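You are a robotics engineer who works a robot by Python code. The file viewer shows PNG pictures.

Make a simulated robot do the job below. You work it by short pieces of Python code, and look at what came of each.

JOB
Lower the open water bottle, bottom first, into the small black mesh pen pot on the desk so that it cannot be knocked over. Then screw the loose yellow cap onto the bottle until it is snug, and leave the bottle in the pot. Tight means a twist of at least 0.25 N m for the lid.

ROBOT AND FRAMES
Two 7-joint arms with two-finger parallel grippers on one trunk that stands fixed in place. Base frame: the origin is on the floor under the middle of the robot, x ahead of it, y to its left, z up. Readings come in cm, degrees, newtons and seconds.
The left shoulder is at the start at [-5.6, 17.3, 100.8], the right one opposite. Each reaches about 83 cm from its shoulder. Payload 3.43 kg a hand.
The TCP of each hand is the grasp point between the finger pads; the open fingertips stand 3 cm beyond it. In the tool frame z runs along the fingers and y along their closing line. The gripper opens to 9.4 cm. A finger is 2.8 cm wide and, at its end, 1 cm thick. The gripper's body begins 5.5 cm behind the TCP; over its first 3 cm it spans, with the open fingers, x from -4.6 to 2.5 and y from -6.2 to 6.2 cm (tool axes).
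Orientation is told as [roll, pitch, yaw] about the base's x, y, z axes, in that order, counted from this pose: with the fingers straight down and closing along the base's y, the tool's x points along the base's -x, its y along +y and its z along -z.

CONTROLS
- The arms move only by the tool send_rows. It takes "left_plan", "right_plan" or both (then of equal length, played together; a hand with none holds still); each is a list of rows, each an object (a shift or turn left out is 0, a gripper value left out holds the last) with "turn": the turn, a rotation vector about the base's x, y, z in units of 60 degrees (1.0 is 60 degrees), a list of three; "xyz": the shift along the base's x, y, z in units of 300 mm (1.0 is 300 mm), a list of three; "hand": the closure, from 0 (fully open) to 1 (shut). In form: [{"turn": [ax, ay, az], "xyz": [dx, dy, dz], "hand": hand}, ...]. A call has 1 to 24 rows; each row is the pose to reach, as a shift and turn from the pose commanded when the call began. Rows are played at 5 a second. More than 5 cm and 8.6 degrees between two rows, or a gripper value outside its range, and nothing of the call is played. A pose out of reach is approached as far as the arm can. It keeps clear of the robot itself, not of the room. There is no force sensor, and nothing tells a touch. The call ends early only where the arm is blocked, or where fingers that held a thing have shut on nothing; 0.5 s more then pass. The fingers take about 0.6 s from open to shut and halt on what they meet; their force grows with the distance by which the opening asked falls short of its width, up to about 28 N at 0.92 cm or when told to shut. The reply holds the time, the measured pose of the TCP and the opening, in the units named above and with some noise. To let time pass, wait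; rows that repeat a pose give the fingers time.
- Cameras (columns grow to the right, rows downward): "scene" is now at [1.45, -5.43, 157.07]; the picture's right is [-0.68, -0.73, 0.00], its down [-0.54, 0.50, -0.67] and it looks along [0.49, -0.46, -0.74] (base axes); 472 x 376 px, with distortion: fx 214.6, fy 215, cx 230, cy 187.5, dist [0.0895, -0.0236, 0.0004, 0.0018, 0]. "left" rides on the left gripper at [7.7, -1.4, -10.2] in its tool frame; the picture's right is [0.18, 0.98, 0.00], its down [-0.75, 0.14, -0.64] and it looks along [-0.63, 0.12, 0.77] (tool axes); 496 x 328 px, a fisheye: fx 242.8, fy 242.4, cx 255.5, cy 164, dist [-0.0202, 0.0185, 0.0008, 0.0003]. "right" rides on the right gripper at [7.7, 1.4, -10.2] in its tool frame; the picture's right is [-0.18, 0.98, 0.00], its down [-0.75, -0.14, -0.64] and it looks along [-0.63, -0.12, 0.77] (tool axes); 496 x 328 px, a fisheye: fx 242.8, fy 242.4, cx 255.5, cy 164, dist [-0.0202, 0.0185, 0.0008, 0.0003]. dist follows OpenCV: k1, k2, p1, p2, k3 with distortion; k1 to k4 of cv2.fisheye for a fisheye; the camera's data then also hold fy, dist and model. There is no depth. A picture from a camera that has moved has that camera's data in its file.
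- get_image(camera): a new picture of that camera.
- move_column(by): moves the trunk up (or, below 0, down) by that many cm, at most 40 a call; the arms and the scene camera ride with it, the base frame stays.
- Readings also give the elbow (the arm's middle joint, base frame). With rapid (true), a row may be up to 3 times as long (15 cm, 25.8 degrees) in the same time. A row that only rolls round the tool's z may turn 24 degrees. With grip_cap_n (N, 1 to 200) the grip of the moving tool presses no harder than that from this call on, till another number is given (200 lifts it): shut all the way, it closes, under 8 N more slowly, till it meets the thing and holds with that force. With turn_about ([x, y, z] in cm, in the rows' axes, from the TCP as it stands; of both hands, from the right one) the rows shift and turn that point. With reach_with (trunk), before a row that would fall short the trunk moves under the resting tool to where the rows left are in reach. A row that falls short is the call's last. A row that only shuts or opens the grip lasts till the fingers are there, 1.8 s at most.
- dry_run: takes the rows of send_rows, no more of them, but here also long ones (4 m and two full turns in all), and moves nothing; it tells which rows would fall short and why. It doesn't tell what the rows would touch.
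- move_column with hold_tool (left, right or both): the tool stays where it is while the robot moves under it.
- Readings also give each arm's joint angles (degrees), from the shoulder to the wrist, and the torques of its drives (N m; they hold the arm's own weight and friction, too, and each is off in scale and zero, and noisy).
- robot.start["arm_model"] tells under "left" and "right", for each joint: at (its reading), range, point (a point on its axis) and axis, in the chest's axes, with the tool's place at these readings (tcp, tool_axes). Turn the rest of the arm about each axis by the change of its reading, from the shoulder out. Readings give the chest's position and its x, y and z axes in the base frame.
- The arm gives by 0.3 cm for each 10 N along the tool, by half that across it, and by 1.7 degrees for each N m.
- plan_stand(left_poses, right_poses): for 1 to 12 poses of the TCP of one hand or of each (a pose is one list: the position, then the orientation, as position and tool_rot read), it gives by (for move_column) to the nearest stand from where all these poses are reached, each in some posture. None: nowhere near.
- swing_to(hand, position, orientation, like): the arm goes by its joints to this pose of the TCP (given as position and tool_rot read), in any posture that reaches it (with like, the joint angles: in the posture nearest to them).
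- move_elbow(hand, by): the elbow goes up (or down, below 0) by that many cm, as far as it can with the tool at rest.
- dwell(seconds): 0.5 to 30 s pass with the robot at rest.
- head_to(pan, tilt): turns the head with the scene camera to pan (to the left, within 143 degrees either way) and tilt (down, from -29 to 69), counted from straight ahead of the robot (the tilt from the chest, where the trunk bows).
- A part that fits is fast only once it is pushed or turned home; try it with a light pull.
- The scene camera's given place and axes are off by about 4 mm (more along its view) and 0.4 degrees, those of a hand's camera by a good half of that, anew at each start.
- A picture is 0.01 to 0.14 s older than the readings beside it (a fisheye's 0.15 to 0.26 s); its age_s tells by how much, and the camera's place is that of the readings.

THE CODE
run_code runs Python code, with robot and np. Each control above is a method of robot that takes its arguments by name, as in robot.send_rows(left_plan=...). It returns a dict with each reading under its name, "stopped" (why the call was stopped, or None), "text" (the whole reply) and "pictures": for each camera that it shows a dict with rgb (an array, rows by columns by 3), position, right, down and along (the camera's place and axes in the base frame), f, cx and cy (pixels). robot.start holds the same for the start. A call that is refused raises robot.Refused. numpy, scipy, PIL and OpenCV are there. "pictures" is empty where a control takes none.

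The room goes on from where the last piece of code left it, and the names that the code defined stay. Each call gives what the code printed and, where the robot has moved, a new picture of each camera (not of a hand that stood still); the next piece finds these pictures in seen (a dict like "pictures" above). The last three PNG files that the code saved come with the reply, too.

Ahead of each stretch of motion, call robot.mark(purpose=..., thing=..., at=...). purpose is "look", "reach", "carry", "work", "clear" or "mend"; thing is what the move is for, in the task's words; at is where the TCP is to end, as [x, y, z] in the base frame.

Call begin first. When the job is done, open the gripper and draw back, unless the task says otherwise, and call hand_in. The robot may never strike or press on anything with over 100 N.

Request:
begin()

```text
The code runs in /workdir/runs/start0.
clock: 0.0
left_position: [29.59, -3.71, 110.66]
left_tool_rot: [0.0, -0.1, 0.1]
left_opening: 9.38
left_joint angles: [-44.6, 19.8, 2.1, 83.5, -20.3, 86.2, 48.3]
left_joint torques: [-3.6, -7.18, 3.08, -5.64, -0.01, 0.05, -0.11]
left_elbow: [8.69, 18.05, 129.67]
right_position: [24.76, -35.12, 118.46]
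right_tool_rot: [0.0, 0.0, 0.0]
right_opening: 9.41
right_joint angles: [22.3, -10.3, 13.0, 80.7, -16.0, 97.5, -14.4]
right_joint torques: [-1.13, -6.09, 2.7, -5.31, -0.11, -0.01, 0.06]
right_elbow: [-3.03, -26.92, 131.67]
trunk travel left (down, up): [-28.4, 5.1]
chest position: [-8.66, 0.1, 101.24]
chest axes: [[0.9903, 0.0002, -0.1393], [-0.0002, 1.0, 0.0], [0.1393, 0.0, 0.9903]]
head pan, tilt: [-42.8, 47.7]
at 0 s; pictures: scene, right, left
```

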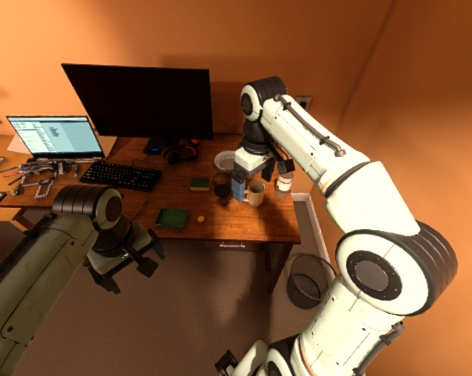

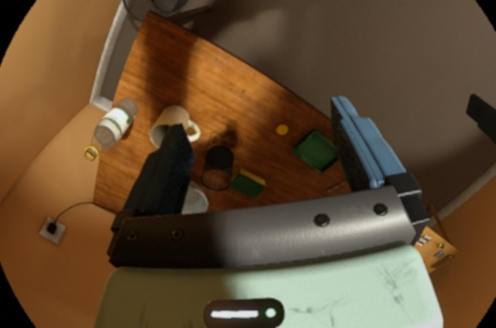

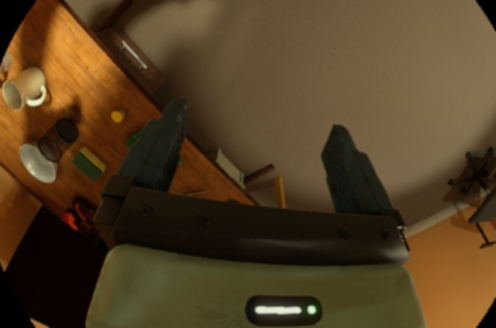

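```python
import cv2, json
from PIL import Image
print(robot.start.keys())
print(robot.start['arm_model'])
P=robot.start['pictures']
for k,p in P.items():
    print(k,{a:(b if a!='rgb' else b.shape) for a,b in p.items()})
def save(p,name,box=None,s=3,g=1.0):
    im=p['rgb']
    if box: im=im[box[1]:box[3],box[0]:box[2]]
    im=(255*(im/255.)**g).astype(np.uint8)
    im=cv2.resize(im,None,fx=s,fy=s,interpolation=cv2.INTER_CUBIC)
    Image.fromarray(im).save(name)
save(P['scene'],'a.png',(130,110,330,270),6,0.7)
save(P['right'],'b.png',(60,0,360,240),4,0.7)
save(P['left'],'c.png',(0,20,200,240),5,0.7)
```

```text
dict_keys(['stopped', 'text', 'clock', 'left_position', 'left_tool_rot', 'left_opening', 'left_joint angles', 'left_joint torques', 'left_elbow', 'right_position', 'right_tool_rot', 'right_opening', 'right_joint angles', 'right_joint torques', 'right_elbow', 'trunk travel left (down, up)', 'chest position', 'chest axes', 'head pan, tilt', 'pictures', 'arm_model'])
{'left': {'at': [-44.61, 19.82, 2.12, 83.49, -20.29, 86.22, 48.31], 'range': [[-129.0, 129.0], [-84.0, 118.0], [-147.0, 147.0], [2.0, 147.0], [-164.0, 164.0], [-115.0, 115.0], [-172.0, 172.0]], 'point': [[3.0, 11.92, -14.85], [3.0, 17.34, 0.0], [5.33, 18.3, 9.34], [13.06, 17.83, 30.83], [20.0, 11.39, 34.53], [33.49, -3.68, 35.08], [34.47, -3.68, 28.14]], 'axis': [[0.0, 0.3429, 0.9394], [0.7023, 0.6687, -0.2441], [-0.2414, -0.0989, -0.9654], [0.7266, 0.641, -0.2473], [-0.6665, 0.745, -0.0272], [0.7393, 0.6653, 0.1039], [-0.1393, 0.0001, 0.9903]], 'slides': [False, False, False, False, False, False, False], 'tcp': [36.35, -3.69, 14.78], 'tool_axes': [[-0.9903, -0.0002, -0.1393], [-0.0001, 1.0, -0.0001], [0.1393, -0.0001, -0.9903]]}, 'right': {'at': [22.32, -10.32, 13.03, 80.69, -16.04, 97.46, -14.44], 'range':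 [[-129.0, 129.0], [-84.0, 118.0], [-147.0, 147.0], [2.0, 147.0], [-164.0, 164.0], [-115.0, 115.0], [-172.0, 172.0]], 'point': [[3.0, -11.92, -14.85], [3.0, -17.34, 0.0], [1.4, -19.99, 9.16], [1.11, -26.89, 30.94], [8.85, -30.09, 36.7], [27.73, -35.09, 42.01], [28.7, -35.09, 35.08]], 'axis': [[0.0, 0.3429, -0.9394], [0.3797, 0.869, 0.3172], [-0.1657, -0.2735, 0.9475], [0.1647, 0.9396, 0.3], [0.9327, -0.2473, 0.2625], [0.2469, 0.9684, 0.0349], [0.1395, 0.0001, -0.9902]], 'slides': [False, False, False, False, False, False, False], 'tcp': [30.59, -35.09, 21.71], 'tool_axes': [[-0.9902, -0.0001, -0.1395], [-0.0001, 1.0, 0.0001], [0.1395, 0.0001, -0.9902]]}}
scene {'position': array([  1.45,  -5.43, 157.07]), 'right': array([-0.6796, -0.7336,  0.    ]), 'down': array([-0.5424,  0.5025, -0.6733]), 'along': array([ 0.4939, -0.4576, -0.7394]), 'f': 214.6, 'cx': 230.0, 'cy': 187.5, 'fy': 215.0, 'dist': array([ 0.0895, -0.0236,  0.0004,  0.0018,  0.    ]), 'model': 'radial', 'age_s': 0.017, 'rgb': (376, 472, 3)}
right {'position': array([ 17.17, -33.7 , 128.53]), 'right': array([0.1843, 0.9829, 0.    ]), 'down': array([ 0.7538, -0.1414,  0.6417]), 'along': array([ 0.6307, -0.1183, -0.767 ]), 'f': 242.8, 'cx': 255.5, 'cy': 164.0, 'fy': 242.4, 'dist': array([-0.0202,  0.0185,  0.0008,  0.0003]), 'model': 'fisheye', 'age_s': 0.226, 'rgb': (328, 496, 3)}
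left {'position': array([ 21.9 ,  -5.01, 120.95]), 'right': array([-0.1856,  0.9826,  0.0011]), 'down': array([0.7534, 0.1416, 0.6421]), 'along': array([ 0.6308,  0.1199, -0.7666]), 'f': 242.8, 'cx': 255.5, 'cy': 164.0, 'fy': 242.4, 'dist': array([-0.0202,  0.0185,  0.0008,  0.0003]), 'model': 'fisheye', 'age_s': 0.173, 'rgb': (328, 496, 3)}
at 0 s; pictures: a.png, b.png, c.png
```

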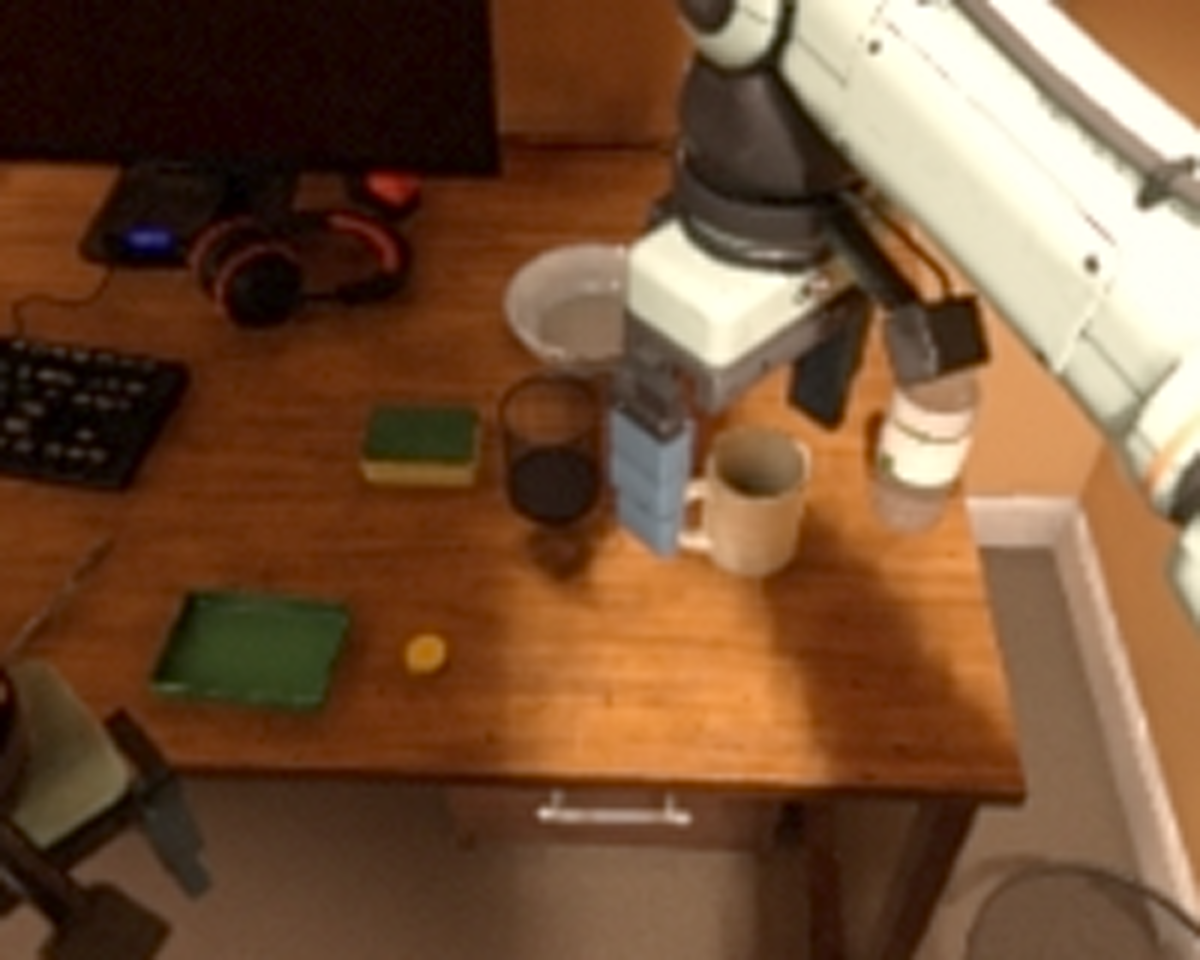

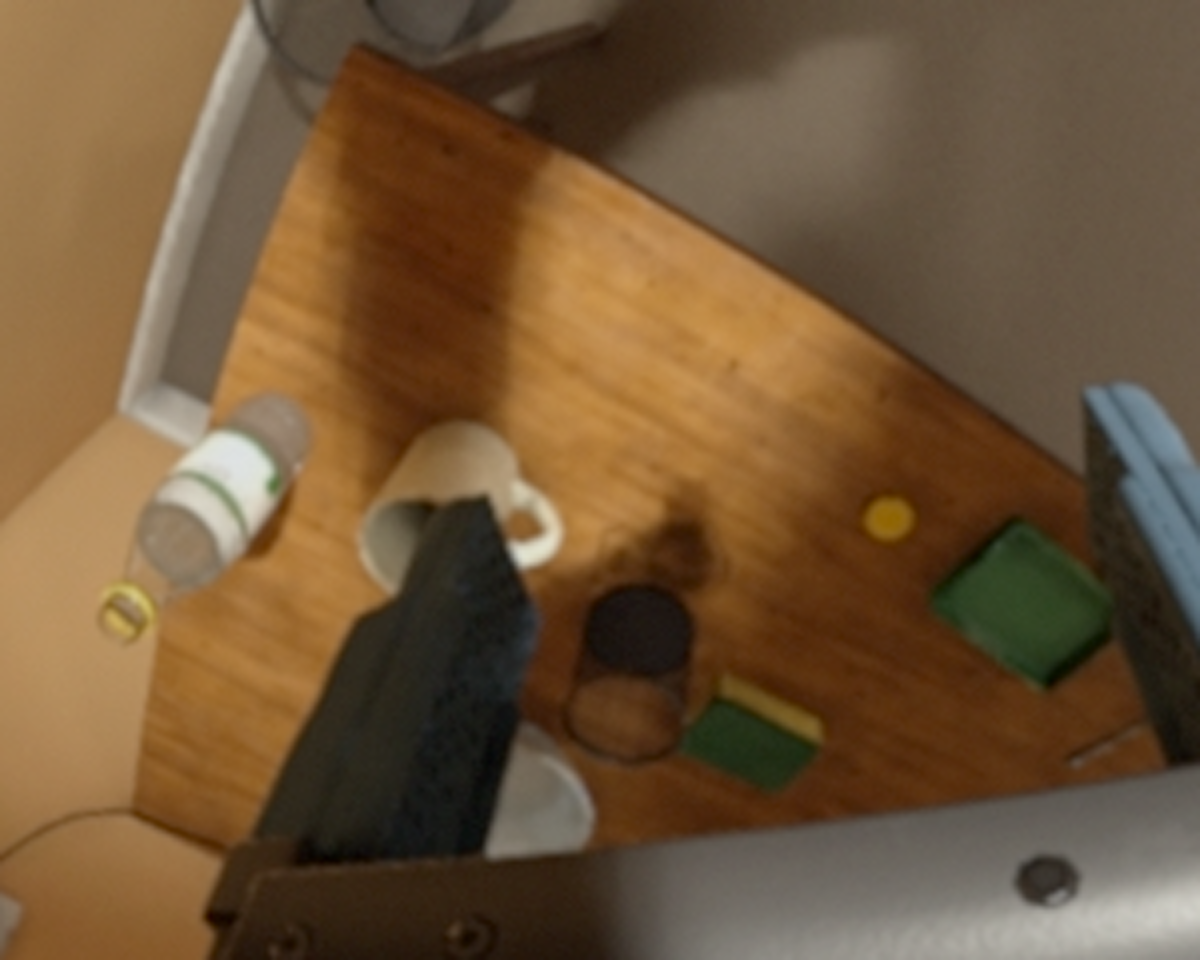

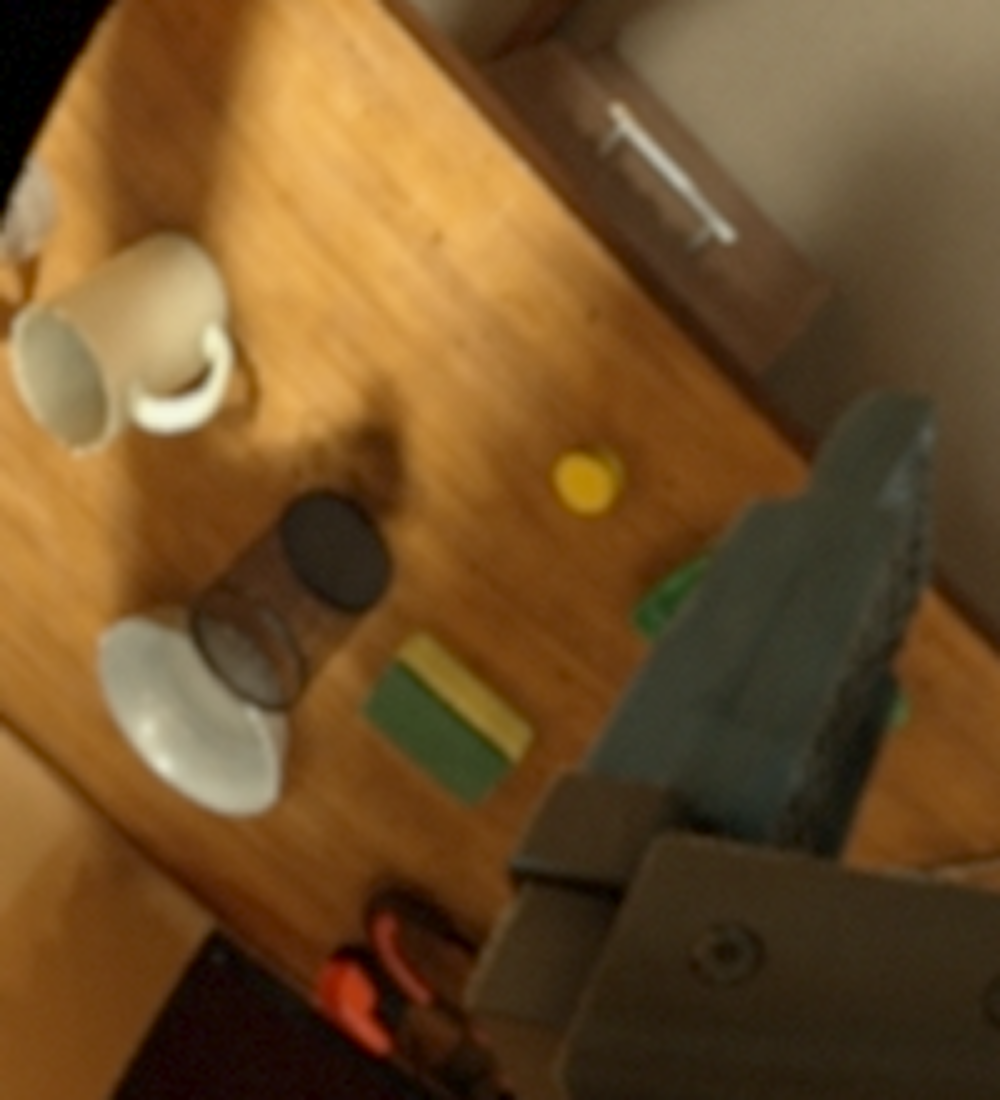

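```python
from scipy.spatial.transform import Rotation as Rot
from scipy.optimize import least_squares
np.set_printoptions(precision=2,suppress=True)
def Km(p): return np.array([[p['f'],0,p['cx']],[0,p['fy'],p['cy']],[0,0,1.]])
def Rm(p): return np.array([p['right'],p['down'],p['along']])
def ray(p,uv):
    a=np.array(uv,float).reshape(-1,1,2)
    if p['model']=='fisheye': n=cv2.fisheye.undistortPoints(a,Km(p),np.array(p['dist'],float))
    else: n=cv2.undistortPoints(a,Km(p),np.array(p['dist'],float))
    n=n.reshape(-1,2); d=np.c_[n,np.ones(len(n))]@Rm(p)
    d/=np.linalg.norm(d,axis=1)[:,None]
    return d[0] if len(d)==1 else d
def proj(p,X):
    X=np.array(X,float).reshape(-1,3); c=(X-p['position'])@Rm(p).T
    if p['model']=='fisheye':
        r=np.hypot(c[:,0],c[:,1])+1e-12; th=np.arctan2(r,c[:,2]); k=p['dist']
        td=th*(1+k[0]*th**2+k[1]*th**4+k[2]*th**6+k[3]*th**8)
        u=np.c_[p['f']*td*c[:,0]/r+p['cx'],p['fy']*td*c[:,1]/r+p['cy']]
    else:
        u=cv2.projectPoints(c.reshape(-1,1,3),np.zeros(3),np.zeros(3),Km(p),np.array(p['dist'],float))[0].reshape(-1,2)
    return u
def tri(obs):
    A=np.zeros((3,3));b=np.zeros(3)
    for p,uv in obs:
        d=ray(p,uv);M=np.eye(3)-np.outer(d,d);A+=M;b+=M@p['position']
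    X=np.linalg.solve(A,b)
    return X,[ (proj(p,X)[0]-uv).round(1) for p,uv in obs]
def onz(p,uv,z):
    d=ray(p,uv);return p['position']+d*(z-p['position'][2])/d[2]
def px(x,y,box,s): return np.array([box[0]+(x+.5)/s-.5,box[1]+(y+.5)/s-.5])
S=lambda x,y:(P['scene'],px(x,y,(130,110),6))
R=lambda x,y:(P['right'],px(x,y,(60,0),4))
L=lambda x,y:(P['left'],px(x,y,(0,20),5))
print('cap top',tri([S(426,652),R(889,519),L(585,484)]))
print('pot bottom',tri([S(553,484),R(639,630),L(336,551)]))
print('pot top',tri([S(551,410),R(626,717),L(247,651)]))
print('mug top',tri([S(760,460),L(62,378)]))
print('desk corner',tri([S(1023,785),R(356,47)]))
print('bottle bottom',tri([S(908,505),R(272,430)]))
print('sponge',tri([S(480,410),R(681,748),L(364,710)]))
print('tray',tri([S(351,604),R(932,600),L(635,616)]))
```

```text
cap top (array([ 51.11, -33.16,  75.19]), [array([-0.1,  0.7]), array([-0.2,  1. ]), array([-0.5, -0.1])])
pot bottom (array([ 57.76, -51.95,  74.32]), [array([0.2, 0.8]), array([-0.2,  1.3]), array([-0.1,  0. ])])
pot top (array([ 57.74, -51.84,  83.44]), [array([-0.1,  0.7]), array([-0.5,  1.3]), array([-0.2, -0.3])])
mug top (array([ 43.02, -60.87,  82.85]), [array([0.2, 0.3]), array([-0.1,  0.8])])
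desk corner (array([ 14.19, -55.89,  77.34]), [array([-0.1,  0. ]), array([-0.1, -0. ])])
bottle bottom (array([ 34.25, -69.17,  78.64]), [array([0.2, 0. ]), array([0.3, 0.2])])
sponge (array([ 66.99, -51.17,  77.09]), [array([-0.6,  0.6]), array([-0.8,  0.5]), array([-0.5, -0.1])])
tray (array([ 58.02, -31.13,  75.82]), [array([-0.4,  1.3]), array([-0.4,  2. ]), array([-1. , -0.7])])
at 0 s; pictures: none, as the robot has not moved
```

```python
def grab(cam,n=8):
    ps=[robot.get_image(camera=cam)['pictures'][cam] for i in range(n)]
    p=dict(ps[-1]); p['rgb']=np.mean([q['rgb'].astype(float) for q in ps],0)
    for k in ['position','right','down','along']: p[k]=np.mean([q[k] for q in ps],0)
    return p
A={c:grab(c) for c in ['scene','right','left']}
def circ(c,r,n=60):
    t=np.linspace(0,2*np.pi,n);return np.c_[c[0]+r*np.cos(t),c[1]+r*np.sin(t),np.full(n,c[2])]
def show(p,name,box=None,s=3,g=.7,curves=(),col=(0,255,255)):
    im=p['rgb']
    if box is None: box=(0,0,im.shape[1],im.shape[0])
    im=im[box[1]:box[3],box[0]:box[2]]
    im=(255*(im/255.)**g).astype(np.float32)
    im=np.clip(cv2.resize(im,None,fx=s,fy=s,interpolation=cv2.INTER_CUBIC),0,255).astype(np.uint8).copy()
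    for c in curves:
        u=(proj(p,c)-box[:2]+.5)*s-.5
        for q in u:
            if np.all(np.abs(q)<5000): cv2.circle(im,(int(round(q[0])),int(round(q[1]))),1,col,-1)
    Image.fromarray(im).save(name)
show(A['right'],'a.png',(70,85,160,175),10)
show(A['scene'],'b.png',(260,155,310,210),16)
show(A['right'],'c.png',(190,110,310,200),10)
print([A[c]['position'] for c in A])
```

```text
[array([  1.45,  -5.43, 157.07]), array([ 17.17, -33.7 , 128.53]), array([ 21.9 ,  -5.01, 120.95])]
at 0 s; pictures: a.png, b.png, c.png
```

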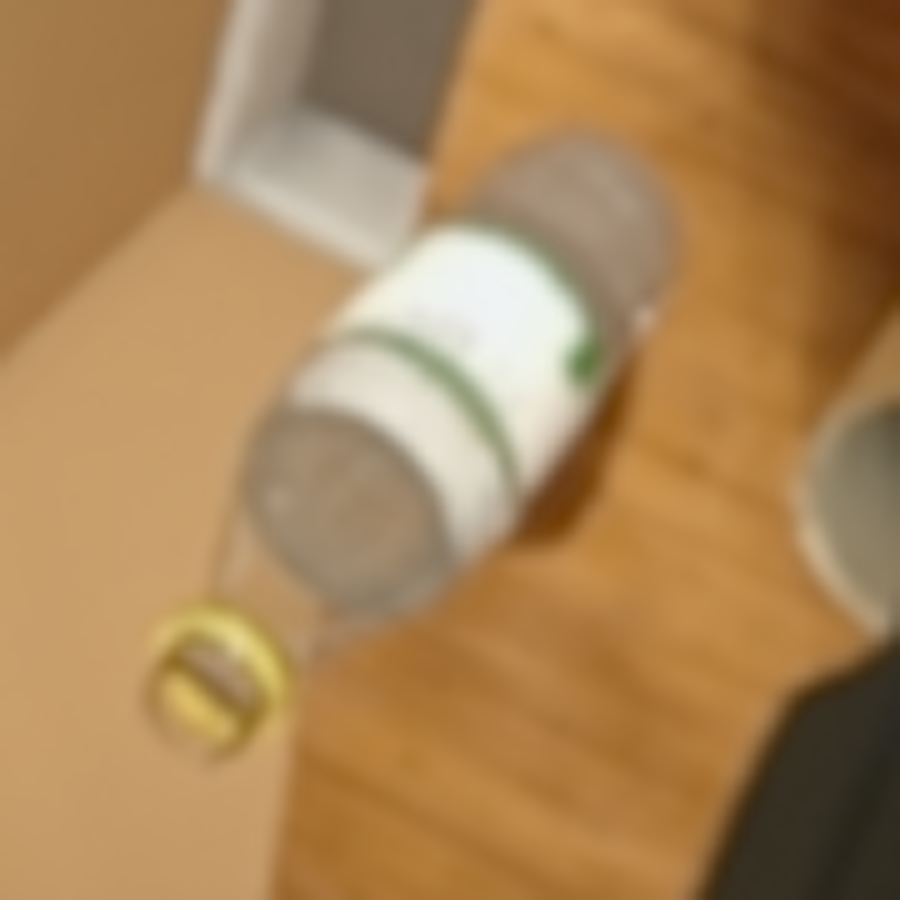

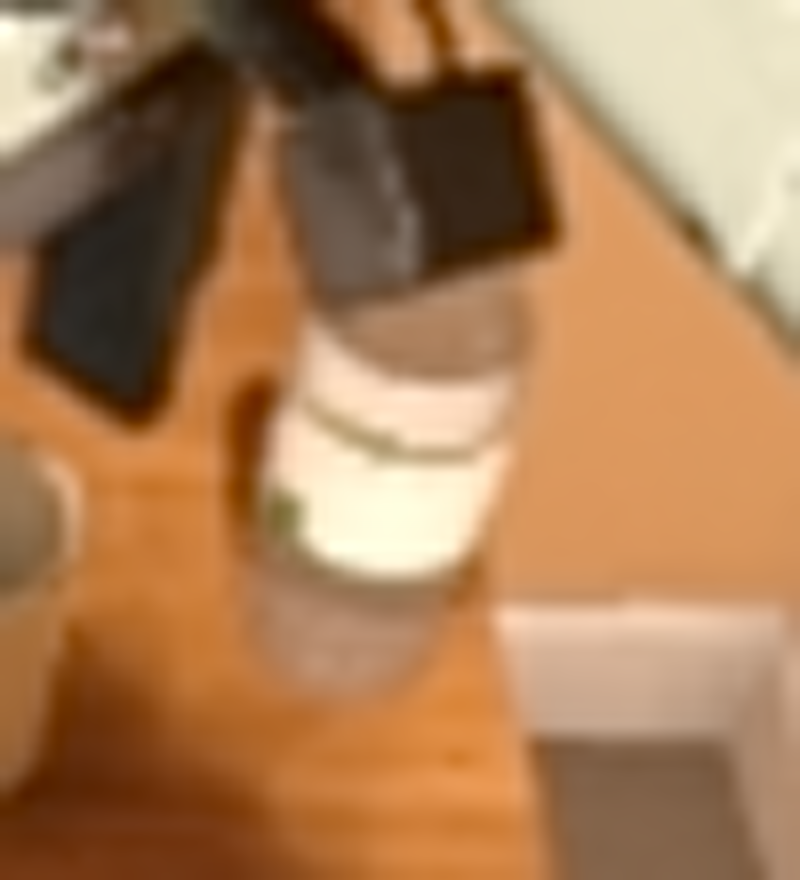

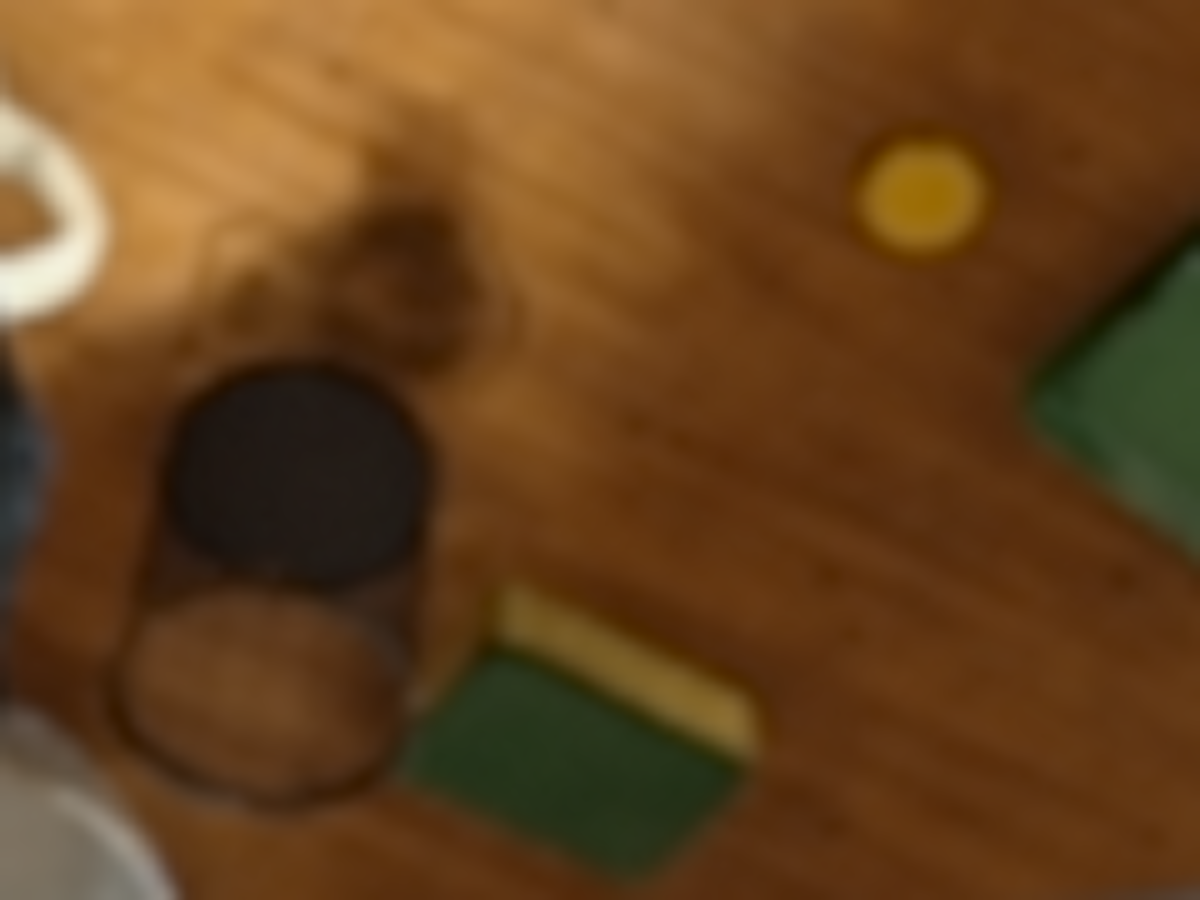

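```python
r=A['right'];s_=A['scene']
print(onz(r,px(580,225,(70,85),10),74.0), onz(s_,px(345,630,(260,155),16),74.0))
for z in [86,88,90,92,94,95,96,97]:
    print(z,'water',onz(r,px(352,512,(70,85),10),z),'ring',onz(r,px(220,672,(70,85),10),z),'mouth',onz(r,px(205,700,(70,85),10),z))
bx,by=36.5,-72.0
cur=[circ((bx,by,74),3.1),circ((bx,by,80),3.2),circ((bx,by,86),3.2),circ((bx,by,89),3.0),circ((bx,by,94.5),1.6),circ((bx,by,96),1.4)]
pot=[circ((57.75,-51.9,74.3),3.9),circ((57.75,-51.9,83.45),4.0),circ((51.1,-33.16,75.2),1.6)]
show(A['right'],'a.png',(70,85,310,200),5,curves=cur+pot)
show(A['scene'],'b.png',(190,155,310,230),10,curves=cur+pot)
show(A['left'],'c.png',(0,40,140,180),7,curves=cur+pot)
```

```text
[ 35.74 -72.55  74.  ] [ 36.14 -72.85  74.  ]
86 water [ 36.83 -74.07  86.  ] ring [ 40.2  -81.39  86.  ] mouth [ 40.9  -82.54  86.  ]
88 water [ 35.9  -72.17  88.  ] ring [ 39.11 -79.15  88.  ] mouth [ 39.79 -80.25  88.  ]
90 water [ 34.98 -70.27  90.  ] ring [ 38.03 -76.91  90.  ] mouth [ 38.67 -77.95  90.  ]
92 water [ 34.05 -68.37  92.  ] ring [ 36.95 -74.66  92.  ] mouth [ 37.55 -75.65  92.  ]
94 water [ 33.13 -66.47  94.  ] ring [ 35.87 -72.42  94.  ] mouth [ 36.44 -73.35  94.  ]
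95 water [ 32.67 -65.52  95.  ] ring [ 35.32 -71.3   95.  ] mouth [ 35.88 -72.21  95.  ]
96 water [ 32.2  -64.58  96.  ] ring [ 34.78 -70.18  96.  ] mouth [ 35.32 -71.06  96.  ]
97 water [ 31.74 -63.63  97.  ] ring [ 34.24 -69.06  97.  ] mouth [ 34.76 -69.91  97.  ]
at 0 s; pictures: a.png, b.png, c.png
```

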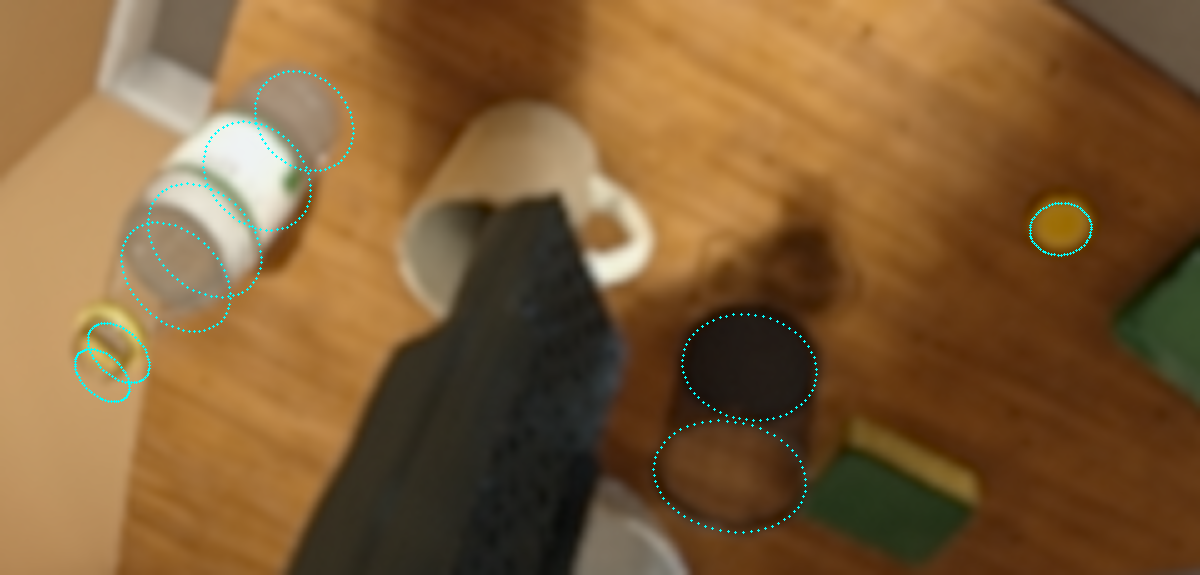

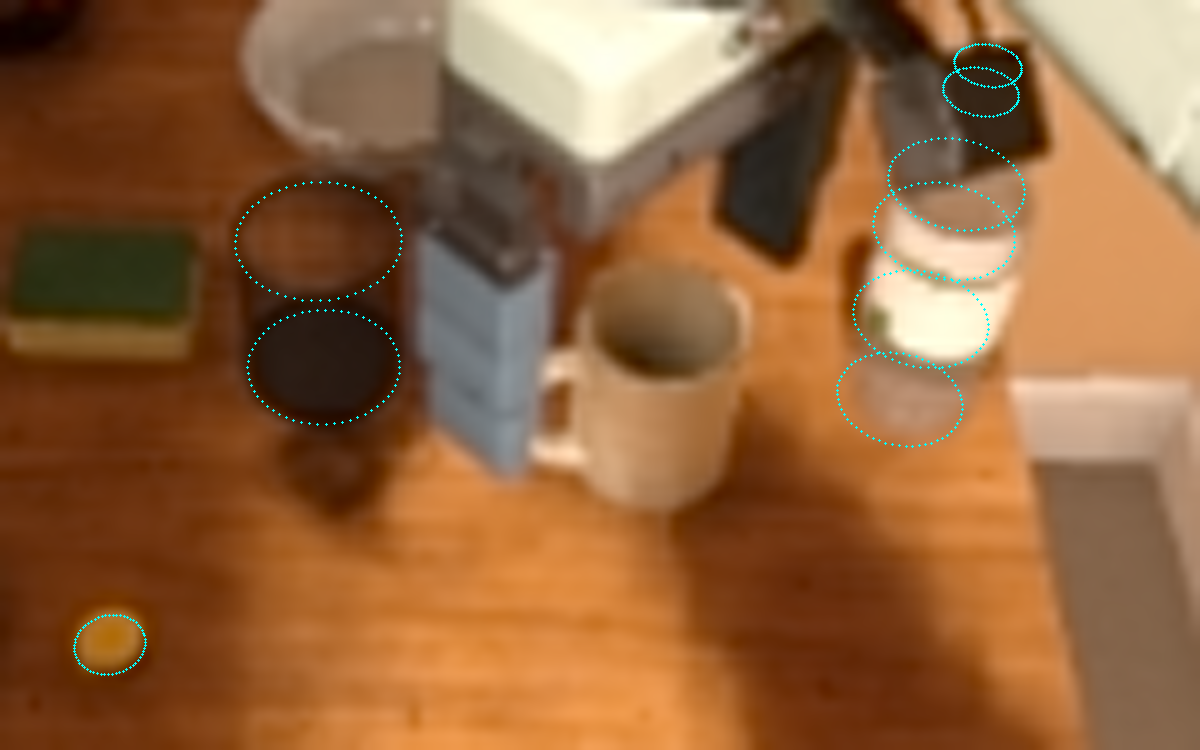

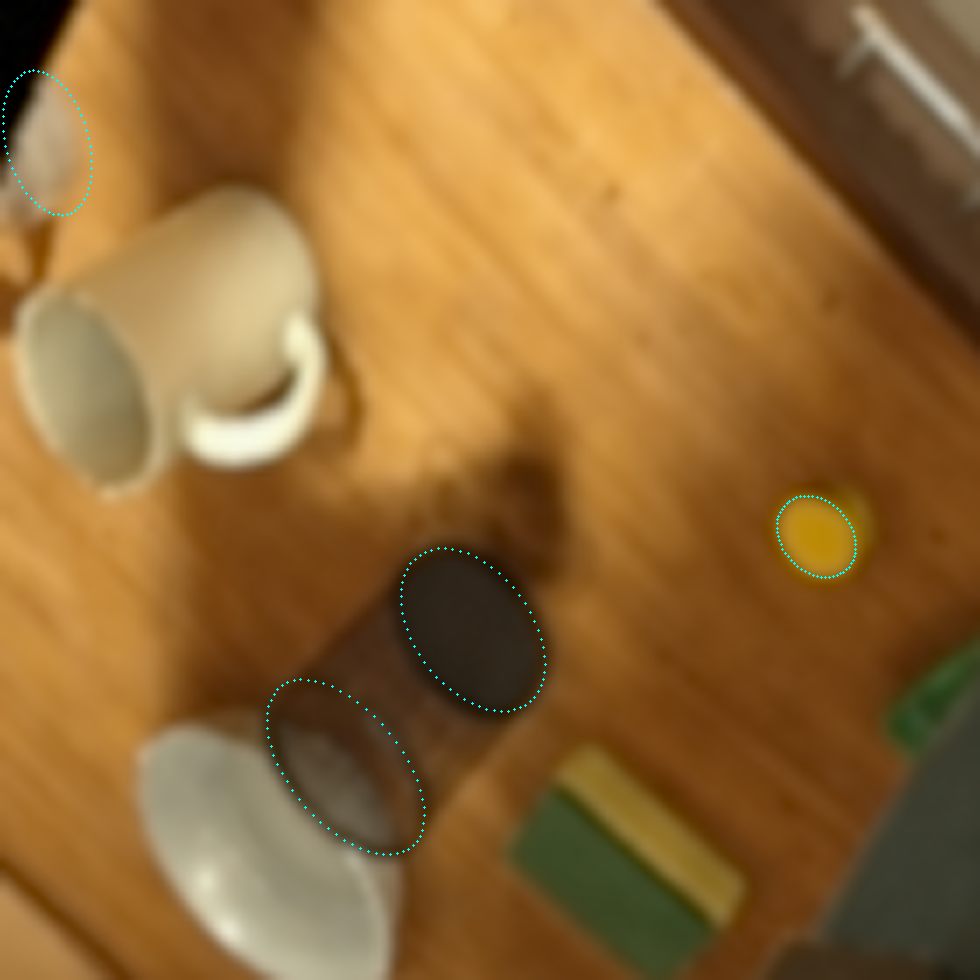

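```python
R0=np.array([[-1,0,0],[0,1,0],[0,0,-1.]]).T
def rpy2R(r): return Rot.from_euler('xyz',r,degrees=True).as_matrix()@R0
def R2rpy(M): return Rot.from_matrix(M@R0.T).as_euler('xyz',degrees=True)
def side(az,dn):  # fingers point to azimuth az, dn deg below horizontal; closing line level; camera up
    return None
print(rpy2R([0,-60,-40]))
def ps(l=None,r=None):
    kw={}
    if l: kw['left_poses']=l
    if r: kw['right_poses']=r
    try:
        o=robot.plan_stand(**kw); return o['text']
    except Exception as e: return 'ERR '+str(e)
print('R top of bottle',ps(r=[[57.75,-51.9,96,0,0,0]]))
print('L top of bottle',ps(l=[[57.75,-51.9,96,0,0,0]]))
print('R cap',ps(r=[[51.1,-33.2,77.3,0,0,0]]))
print('L cap',ps(l=[[51.1,-33.2,77.3,0,0,0]]))
for pit in [-90,-75,-60]:
  for yaw in [-45,-60,-75]:
    print('L side',pit,yaw,ps(l=[[57.75,-51.9,87,0,pit,yaw]]))
```

```text
[[-0.38  0.64  0.66]
 [ 0.32  0.77 -0.56]
 [-0.87  0.   -0.5 ]]
R top of bottle by: None
L top of bottle by: None
R cap by: 0.0
L cap by: None
L side -90 -45 by: None
L side -90 -60 by: None
L side -90 -75 by: None
L side -75 -45 by: None
L side -75 -60 by: None
L side -75 -75 by: None
L side -60 -45 by: None
L side -60 -60 by: None
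L side -60 -75 by: None
at 0 s; pictures: scene
```

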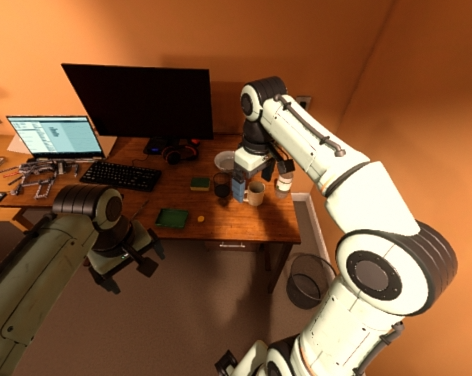

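```python
import time
t=time.time()
print(robot.plan_stand(right_poses=[[51.1,-33.2,77.3,0,0,0]]))
for d in [0,2,4,6,8,10,12,15]:
    u=np.array([-63.35,34.6]);u/=np.linalg.norm(u);q=np.array([57.75,-51.9])+d*u
    print(d,q,[ps(r=[[q[0],q[1],96,0,0,y]]) for y in (-120,-30,60)])
for pit in [-10,-20,-30,-45,-60,-90]:
    print('R tilt',pit,ps(r=[[57.75,-51.9,96,0,pit,-30]]))
for d in [0,3,6,9,12,15,20]:
    u=np.array([-63.35,69.2]);u/=np.linalg.norm(u);q=np.array([57.75,-51.9])+d*u
    print('L',d,q,[ps(l=[[q[0],q[1],87,0,p,-47]]) for p in (-90,-75)])
print(time.time()-t)
```

```text
{'stopped': None, 'text': 'by: 0.0', 'by': 0.0, 'pictures': {}}
0 [ 57.75 -51.9 ] ['by: None', 'by: None', 'by: None']
2 [ 55.99 -50.94] ['by: None', 'by: None', 'by: None']
4 [ 54.24 -49.98] ['by: None', 'by: None', 'by: None']
6 [ 52.48 -49.02] ['by: None', 'by: None', 'by: None']
8 [ 50.73 -48.07] ['by: None', 'by: None', 'by: None']
10 [ 48.97 -47.11] ['by: None', 'by: None', 'by: None']
12 [ 47.22 -46.15] ['by: None', 'by: None', 'by: None']
15 [ 44.59 -44.71] ['by: 0.0', 'by: 0.0', 'by: 0.0']
R tilt -10 by: None
R tilt -20 by: None
R tilt -30 by: None
R tilt -45 by: 0.0
R tilt -60 by: 0.0
R tilt -90 by: 0.0
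L 0 [ 57.75 -51.9 ] ['by: None', 'by: None']
L 3 [ 55.72 -49.69] ['by: None', 'by: None']
L 6 [ 53.7  -47.47] ['by: None', 'by: None']
L 9 [ 51.67 -45.26] ['by: None', 'by: None']
L 12 [ 49.65 -43.05] ['by: None', 'by: None']
L 15 [ 47.62 -40.84] ['by: None', 'by: None']
L 20 [ 44.25 -37.15] ['by: 0.0', 'by: 0.0']
3.3313100337982178
at 0 s; pictures: scene
```

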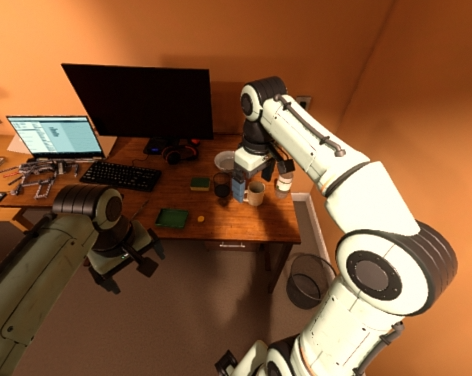

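```python
def by(l=None,r=None):
    kw={}
    if l: kw['left_poses']=l
    if r: kw['right_poses']=r
    return robot.plan_stand(**kw)['by']
for z in [100,87,70,55]:
    print(z,[(x,by(l=[[x,17.3,z,0,-90,0]])) for x in (60,66,70,73,76,80,85,90)])
for d in [15,16,17,18,19]:
    u=np.array([-63.35,69.2]);u/=np.linalg.norm(u);q=np.array([57.75,-51.9])+d*u
    print('L',d,q,[by(l=[[q[0],q[1],87,0,p,-47]]) for p in (-90,-80,-70)])
print('edge',[onz(*S(x,y),74.0)[:2] for x,y in [(200,765),(450,772),(750,780),(1022,788),(968,500)]])
print('edgeR',[onz(*R(x,y),74.0)[:2] for x,y in [(356,46),(560,145),(800,280),(1080,475),(210,410)]])
print('tray',[onz(*S(x,y),75.8)[:2] for x,y in [(190,592),(351,604),(322,706),(153,690)]])
print('sponge',[onz(*S(x,y),77)[:2] for x,y in [(375,407),(480,410),(477,462),(361,458)]])
print('bowl',tri([S(595,305),L(190,715)]))
print('mug handle',tri([R(560,530),L(195,415)]))
print('mug bottom',onz(*S(752,540),74),onz(*R(465,465),74),onz(*L(175,290),74))
print('monitor corner',tri([S(498,175),L(216,932)]))
o=robot.dry_run(left_plan=[{'xyz':[(57.75-29.6)/30,(-51.9+3.7)/30,(87-110.66)/30],'turn':list(Rot.from_euler('xyz',[0,-80,-47],degrees=True).as_rotvec(degrees=True)/60)}]);print(o['text'])
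```

```text
100 [(60, 0.0), (66, 0.0), (70, 0.0), (73, 0.0), (76, None), (80, None), (85, None), (90, None)]
87 [(60, 0.0), (66, 0.0), (70, 0.0), (73, None), (76, None), (80, None), (85, None), (90, None)]
70 [(60, -20.0), (66, -20.0), (70, -20.0), (73, None), (76, None), (80, None), (85, None), (90, None)]
55 [(60, -20.0), (66, -20.0), (70, None), (73, None), (76, None), (80, None), (85, None), (90, None)]
L 15 [ 47.62 -40.84] [None, None, None]
L 16 [ 46.95 -40.1 ] [0.0, 0.0, 0.0]
L 17 [ 46.27 -39.36] [0.0, 0.0, 0.0]
L 18 [ 45.6  -38.62] [0.0, 0.0, 0.0]
L 19 [ 44.92 -37.89] [0.0, 0.0, 0.0]
edge [array([ 55.46, -16.25]), array([ 42.8 , -28.87]), array([ 27.82, -44.14]), array([ 14.62, -57.79]), array([ 33.21, -77.  ])]
edgeR [array([ 13.96, -57.3 ]), array([ 23.35, -47.44]), array([ 34.29, -35.95]), array([ 50.18, -20.03]), array([ 32.93, -76.74])]
tray [array([ 67.98, -23.26]), array([ 58.52, -31.69]), array([ 52.44, -24.87]), array([ 61.98, -16.72])]
sponge [array([ 73.74, -45.22]), array([ 67.22, -51.73]), array([ 62.59, -47.64]), array([ 69.6 , -40.75])]
bowl (array([ 70.48, -68.42,  77.23]), [array([0., 0.]), array([0., 0.])])
mug handle (array([ 44.65, -52.08,  81.41]), [array([0.5, 2.4]), array([ 0.2, -2.5])])
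mug bottom [ 42.57 -60.41  74.  ] [ 41.91 -59.64  74.  ] [ 42.06 -60.39  74.  ]
monitor corner (array([ 85.88, -69.7 ,  83.28]), [array([-0.1, -0.1]), array([-0.1, -0.2])])
left hand would fall short: row 1 (row 1: the arm is stretched; short by 15.2 cm and 23.0 degrees; no clear posture reaches the last pose from here; with reach_with the robot looks for a place from which the rows are in reach)
at 0 s; pictures: scene
```

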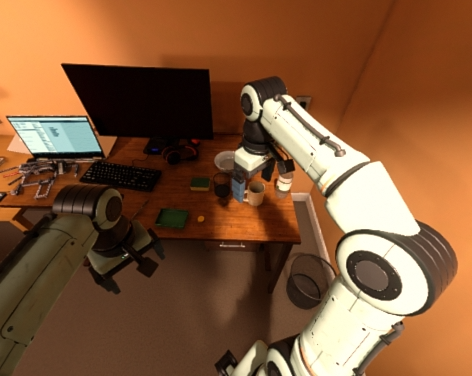

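```python
from scipy.spatial.transform import Slerp
from scipy.interpolate import PchipInterpolator
st=robot.start
CMD={'right':[np.array([24.78,-35.1,118.46]),rpy2R([0,0,0])],'left':[np.array(st['left_position']),rpy2R([0,0,0])]}
LAST=st
def bez(pts,t):
    pts=[np.array(p,float) for p in pts]
    while len(pts)>1: pts=[(1-t)*a+t*b for a,b in zip(pts[:-1],pts[1:])]
    return pts[0]
def ease(n,k=0.25):
    t=(np.arange(n)+.5)/n; v=np.minimum(1,np.minimum(t,1-t)/k); v=np.sin(v*np.pi/2)
    return np.cumsum(v)/v.sum()
def path(hand,pts,rpy=None,n=10,rot_span=(0,1),start=None,k=.25):
    p0,M0=start if start is not None else CMD[hand]
    M1=M0 if rpy is None else rpy2R(rpy)
    sl=Slerp([0,1],Rot.from_matrix([M0,M1]))
    out=[]
    for s in ease(n,k):
        u=np.clip((s-rot_span[0])/(rot_span[1]-rot_span[0]),0,1)
        out.append((bez([p0]+list(pts),s),sl(u).as_matrix()))
    return out
def rows(hand,poses,grip=None):
    p0,M0=CMD[hand];out=[]
    for i,(p,M) in enumerate(poses):
        r={'xyz':[float(v) for v in (p-p0)/30],'turn':[float(v) for v in Rot.from_matrix(M@M0.T).as_rotvec(degrees=True)/60]}
        if grip is not None:
            g=grip[i] if hasattr(grip,'__len__') else grip
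            if g is not None: r['hand']=float(g)
        out.append(r)
    return out
def steps(hand,poses):
    q=[CMD[hand]]+list(poses)
    return max(np.linalg.norm(a[0]-b[0]) for a,b in zip(q[:-1],q[1:])),max(np.degrees(Rot.from_matrix(a[1]@b[1].T).magnitude()) for a,b in zip(q[:-1],q[1:]))
def go(right=None,left=None,rg=None,lg=None,dry=False,quiet=False,**kw):
    global LAST
    a={}
    if right: a['right_plan']=rows('right',right,rg)
    if left: a['left_plan']=rows('left',left,lg)
    if dry:
        print([steps(h,p) for h,p in (('right',right),('left',left)) if p]); o=robot.dry_run(**a);print(o['text']);return o
    o=robot.send_rows(**a,**kw);LAST=o
    if o['stopped']: print('STOPPED',o['stopped'])
    if right: CMD['right']=list(right[-1])
    if left: CMD['left']=list(left[-1])
    if not quiet: print(o['text'])
    return o
AM=st['arm_model']
def fk(hand,q,rd=None):
    rd=rd or LAST;m=AM[hand];Rr=np.eye(3);t=np.zeros(3);pts=[];axs=[]
    for i in range(7):
        a=np.array(m['axis'][i]);a/=np.linalg.norm(a);c=np.array(m['point'][i])
        pts.append(Rr@c+t);axs.append(Rr@a)
        Ri=Rot.from_rotvec(a*np.radians(q[i]-m['at'][i])).as_matrix()
        t=Rr@(c-Ri@c)+t;Rr=Rr@Ri
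    C=np.array(rd['chest axes']).T;c0=np.array(rd['chest position'])
    return C@(Rr@np.array(m['tcp'])+t)+c0,C@Rr@np.array(m['tool_axes']).T,np.array(pts)@C.T+c0,np.array(axs)@C.T
print(fk('right',st['right_joint angles'])[:3])
print('wall',[onz(*R(x,y),0)[:2] for x,y in [(165,380),(215,170),(265,40)]],onz(*S(1058,548),0),onz(*S(1160,930),0))
B=np.array([36.0,-72.6,86.2]);rpyB=[0,-74,-50];zB=rpy2R(rpyB)[:,2]
pre=B-11*zB;print(pre)
p1=path('right',[[24,-48,102],pre],rpyB,n=16,rot_span=(0,.95))
go(right=p1,dry=True)
p2=[(B,rpy2R(rpyB)),(B+[0,0,13],rpy2R(rpyB)),(np.array([57.75,-51.9,99.2]),rpy2R([0,-74,-28])),(np.array([57.75,-51.9,86.5]),rpy2R([0,-74,-28])),(np.array([44.5,-39,86.5]),rpy2R([0,-74,-28]))]
go(right=p1+p2,dry=True)
```

```text
(array([ 24.66, -34.97, 118.46]), array([[-1.,  0., -0.],
       [ 0.,  1.,  0.],
       [ 0.,  0., -1.]]), array([[ -7.76, -11.82,  86.12],
       [ -5.69, -17.24, 100.82],
       [ -5.99, -19.89, 110.12],
       [ -3.24, -26.8 , 131.72],
       [  5.23, -30.  , 136.34],
       [ 24.67, -34.99, 138.96],
       [ 24.66, -34.99, 131.96]]))
wall [array([  46.69, -141.18]), array([  18.46, -116.6 ]), array([   3.62, -101.98])] [  46.33 -142.79    0.  ] [   4.39 -100.72    0.  ]
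[ 29.2  -64.5   89.23]
[(np.float64(3.2160443248262753), np.float64(6.997867334405139))]
every row is in reach
[(np.float64(30.02586385102017), np.float64(21.99999999999999))]
every row is in reach
at 0 s; pictures: scene
```

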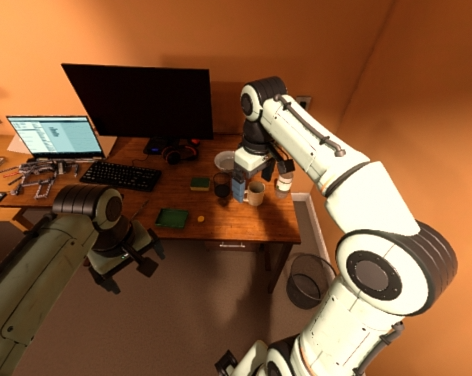

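```python
robot.mark(purpose='reach',thing='open water bottle',at=[36.0,-72.6,86.2])
go(right=p1,rg=0)
A1={c:grab(c) for c in ['scene','right']}
bx,by_=36.0,-72.6
def bottle(bx,by,dz=0): return [circ((bx,by,z+dz),r) for z,r in [(74,2.7),(80,3.2),(86,3.2),(94,1.6),(95.3,1.4)]]
show(A1['right'],'a.png',None,2.5,curves=bottle(bx,by_))
show(A1['scene'],'b.png',(180,140,320,240),8,curves=bottle(bx,by_)+pot)
```

```text
clock: 3.8
left_position: [29.6, -3.71, 110.66]
left_tool_rot: [0.0, -0.1, 0.1]
left_opening: 9.38
left_joint angles: [-44.6, 19.8, 2.1, 83.5, -20.3, 86.2, 48.3]
left_joint torques: [-3.62, -6.94, 2.93, -5.87, -0.03, 0.06, -0.13]
left_elbow: [8.69, 18.05, 129.67]
right_position: [29.23, -64.45, 89.05]
right_tool_rot: [0.2, -74.0, -50.2]
right_opening: 9.41
right_joint angles: [57.5, 23.5, 4.3, 115.0, -5.6, -52.7, -4.9]
right_joint torques: [-0.49, -11.26, 1.01, -4.38, -0.27, -0.7, 0.14]
right_elbow: [6.17, -39.52, 121.2]
right joints allow a turn about the tool's z of: [320.0, -300.0]
trunk travel left (down, up): [-28.4, 5.1]
chest position: [-8.66, 0.1, 101.24]
chest axes: [[0.9903, 0.0, -0.1393], [0.0, 1.0, 0.0], [0.1393, 0.0, 0.9903]]
head pan, tilt: [-42.8, 47.7]
at 4 s; pictures: scene, right, a.png, b.png
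```

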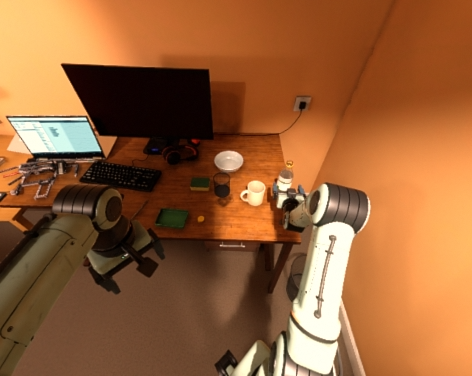

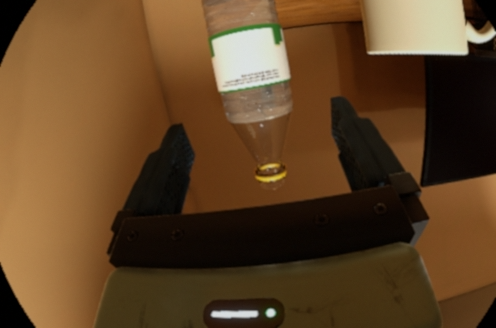

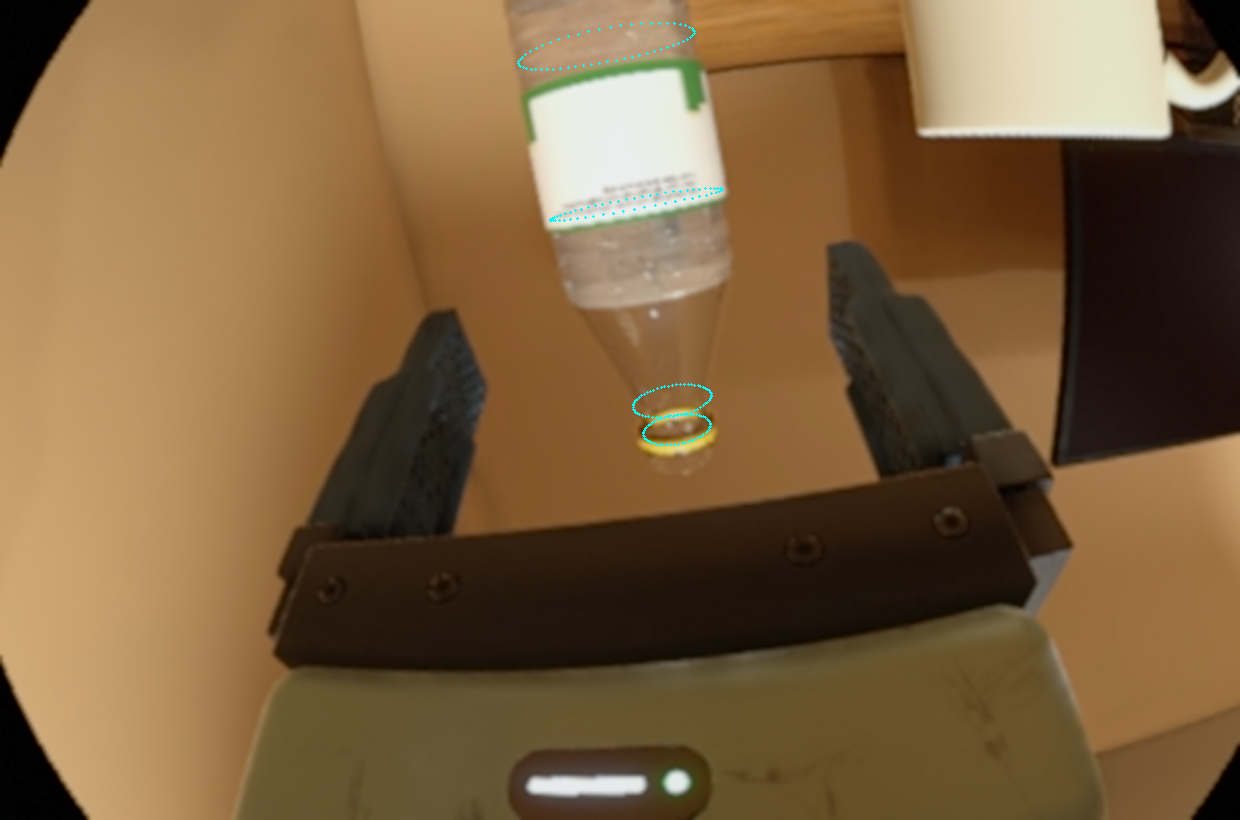

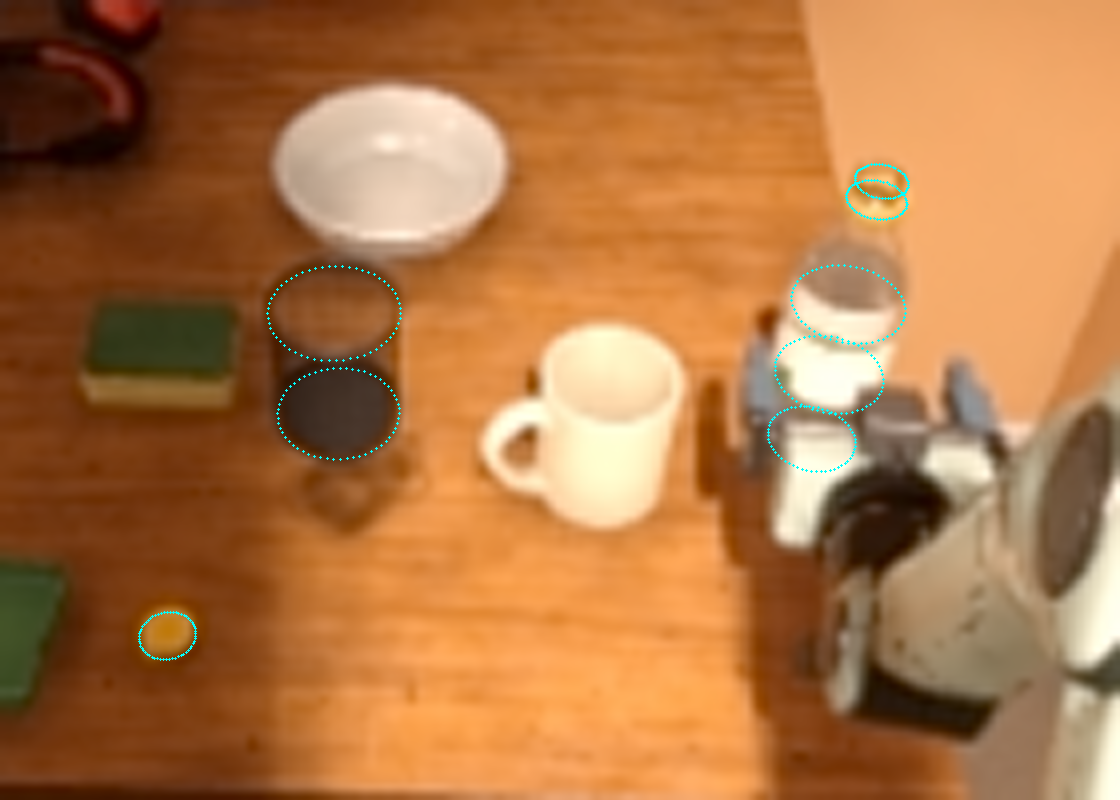

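```python
show(A1['right'],'a.png',(235,145,305,205),14)
show(A1['right'],'b.png',(190,0,310,135),7)
show(A1['scene'],'c.png',(270,150,310,195),20)
r1=A1['right']
ring=[(r1,px(678,432,(0,0),2.5)),(A['right'],px(220,672,(70,85),10)),(A1['scene'],px(878,200,(180,140),8))]
print(tri(ring),tri(ring[:2]),tri(ring[::2]))
def width(p,a,b):
    da,db=ray(p,a),ray(p,b);aa=np.arctan2(da[1],da[0]),np.arctan2(db[1],db[0])
    return np.degrees(np.mean(aa)),np.sin(abs(aa[0]-aa[1])/2)
print(r1['position'],width(r1,px(534,165,(0,0),2.5),px(717,135,(0,0),2.5)),width(r1,px(638,438,(0,0),2.5),px(717,426,(0,0),2.5)))
```

```text
(array([ 35.38, -71.57,  94.89]), [array([ 0.7, -0.2]), array([-0.5,  0.1]), array([-0.1,  0.2])]) (array([ 35.34, -71.51,  94.85]), [array([ 0.8, -0.3]), array([-0.3, -0.2])]) (array([ 35.38, -71.65,  94.93]), [array([ 0.2, -0.1]), array([0., 0.])])
[ 22.66 -54.35  84.55] (np.float64(-53.876971549105356), np.float64(0.14806887687770962)) (np.float64(-53.79029505153452), np.float64(0.07300849143954227))
at 4 s; pictures: a.png, b.png, c.png
```

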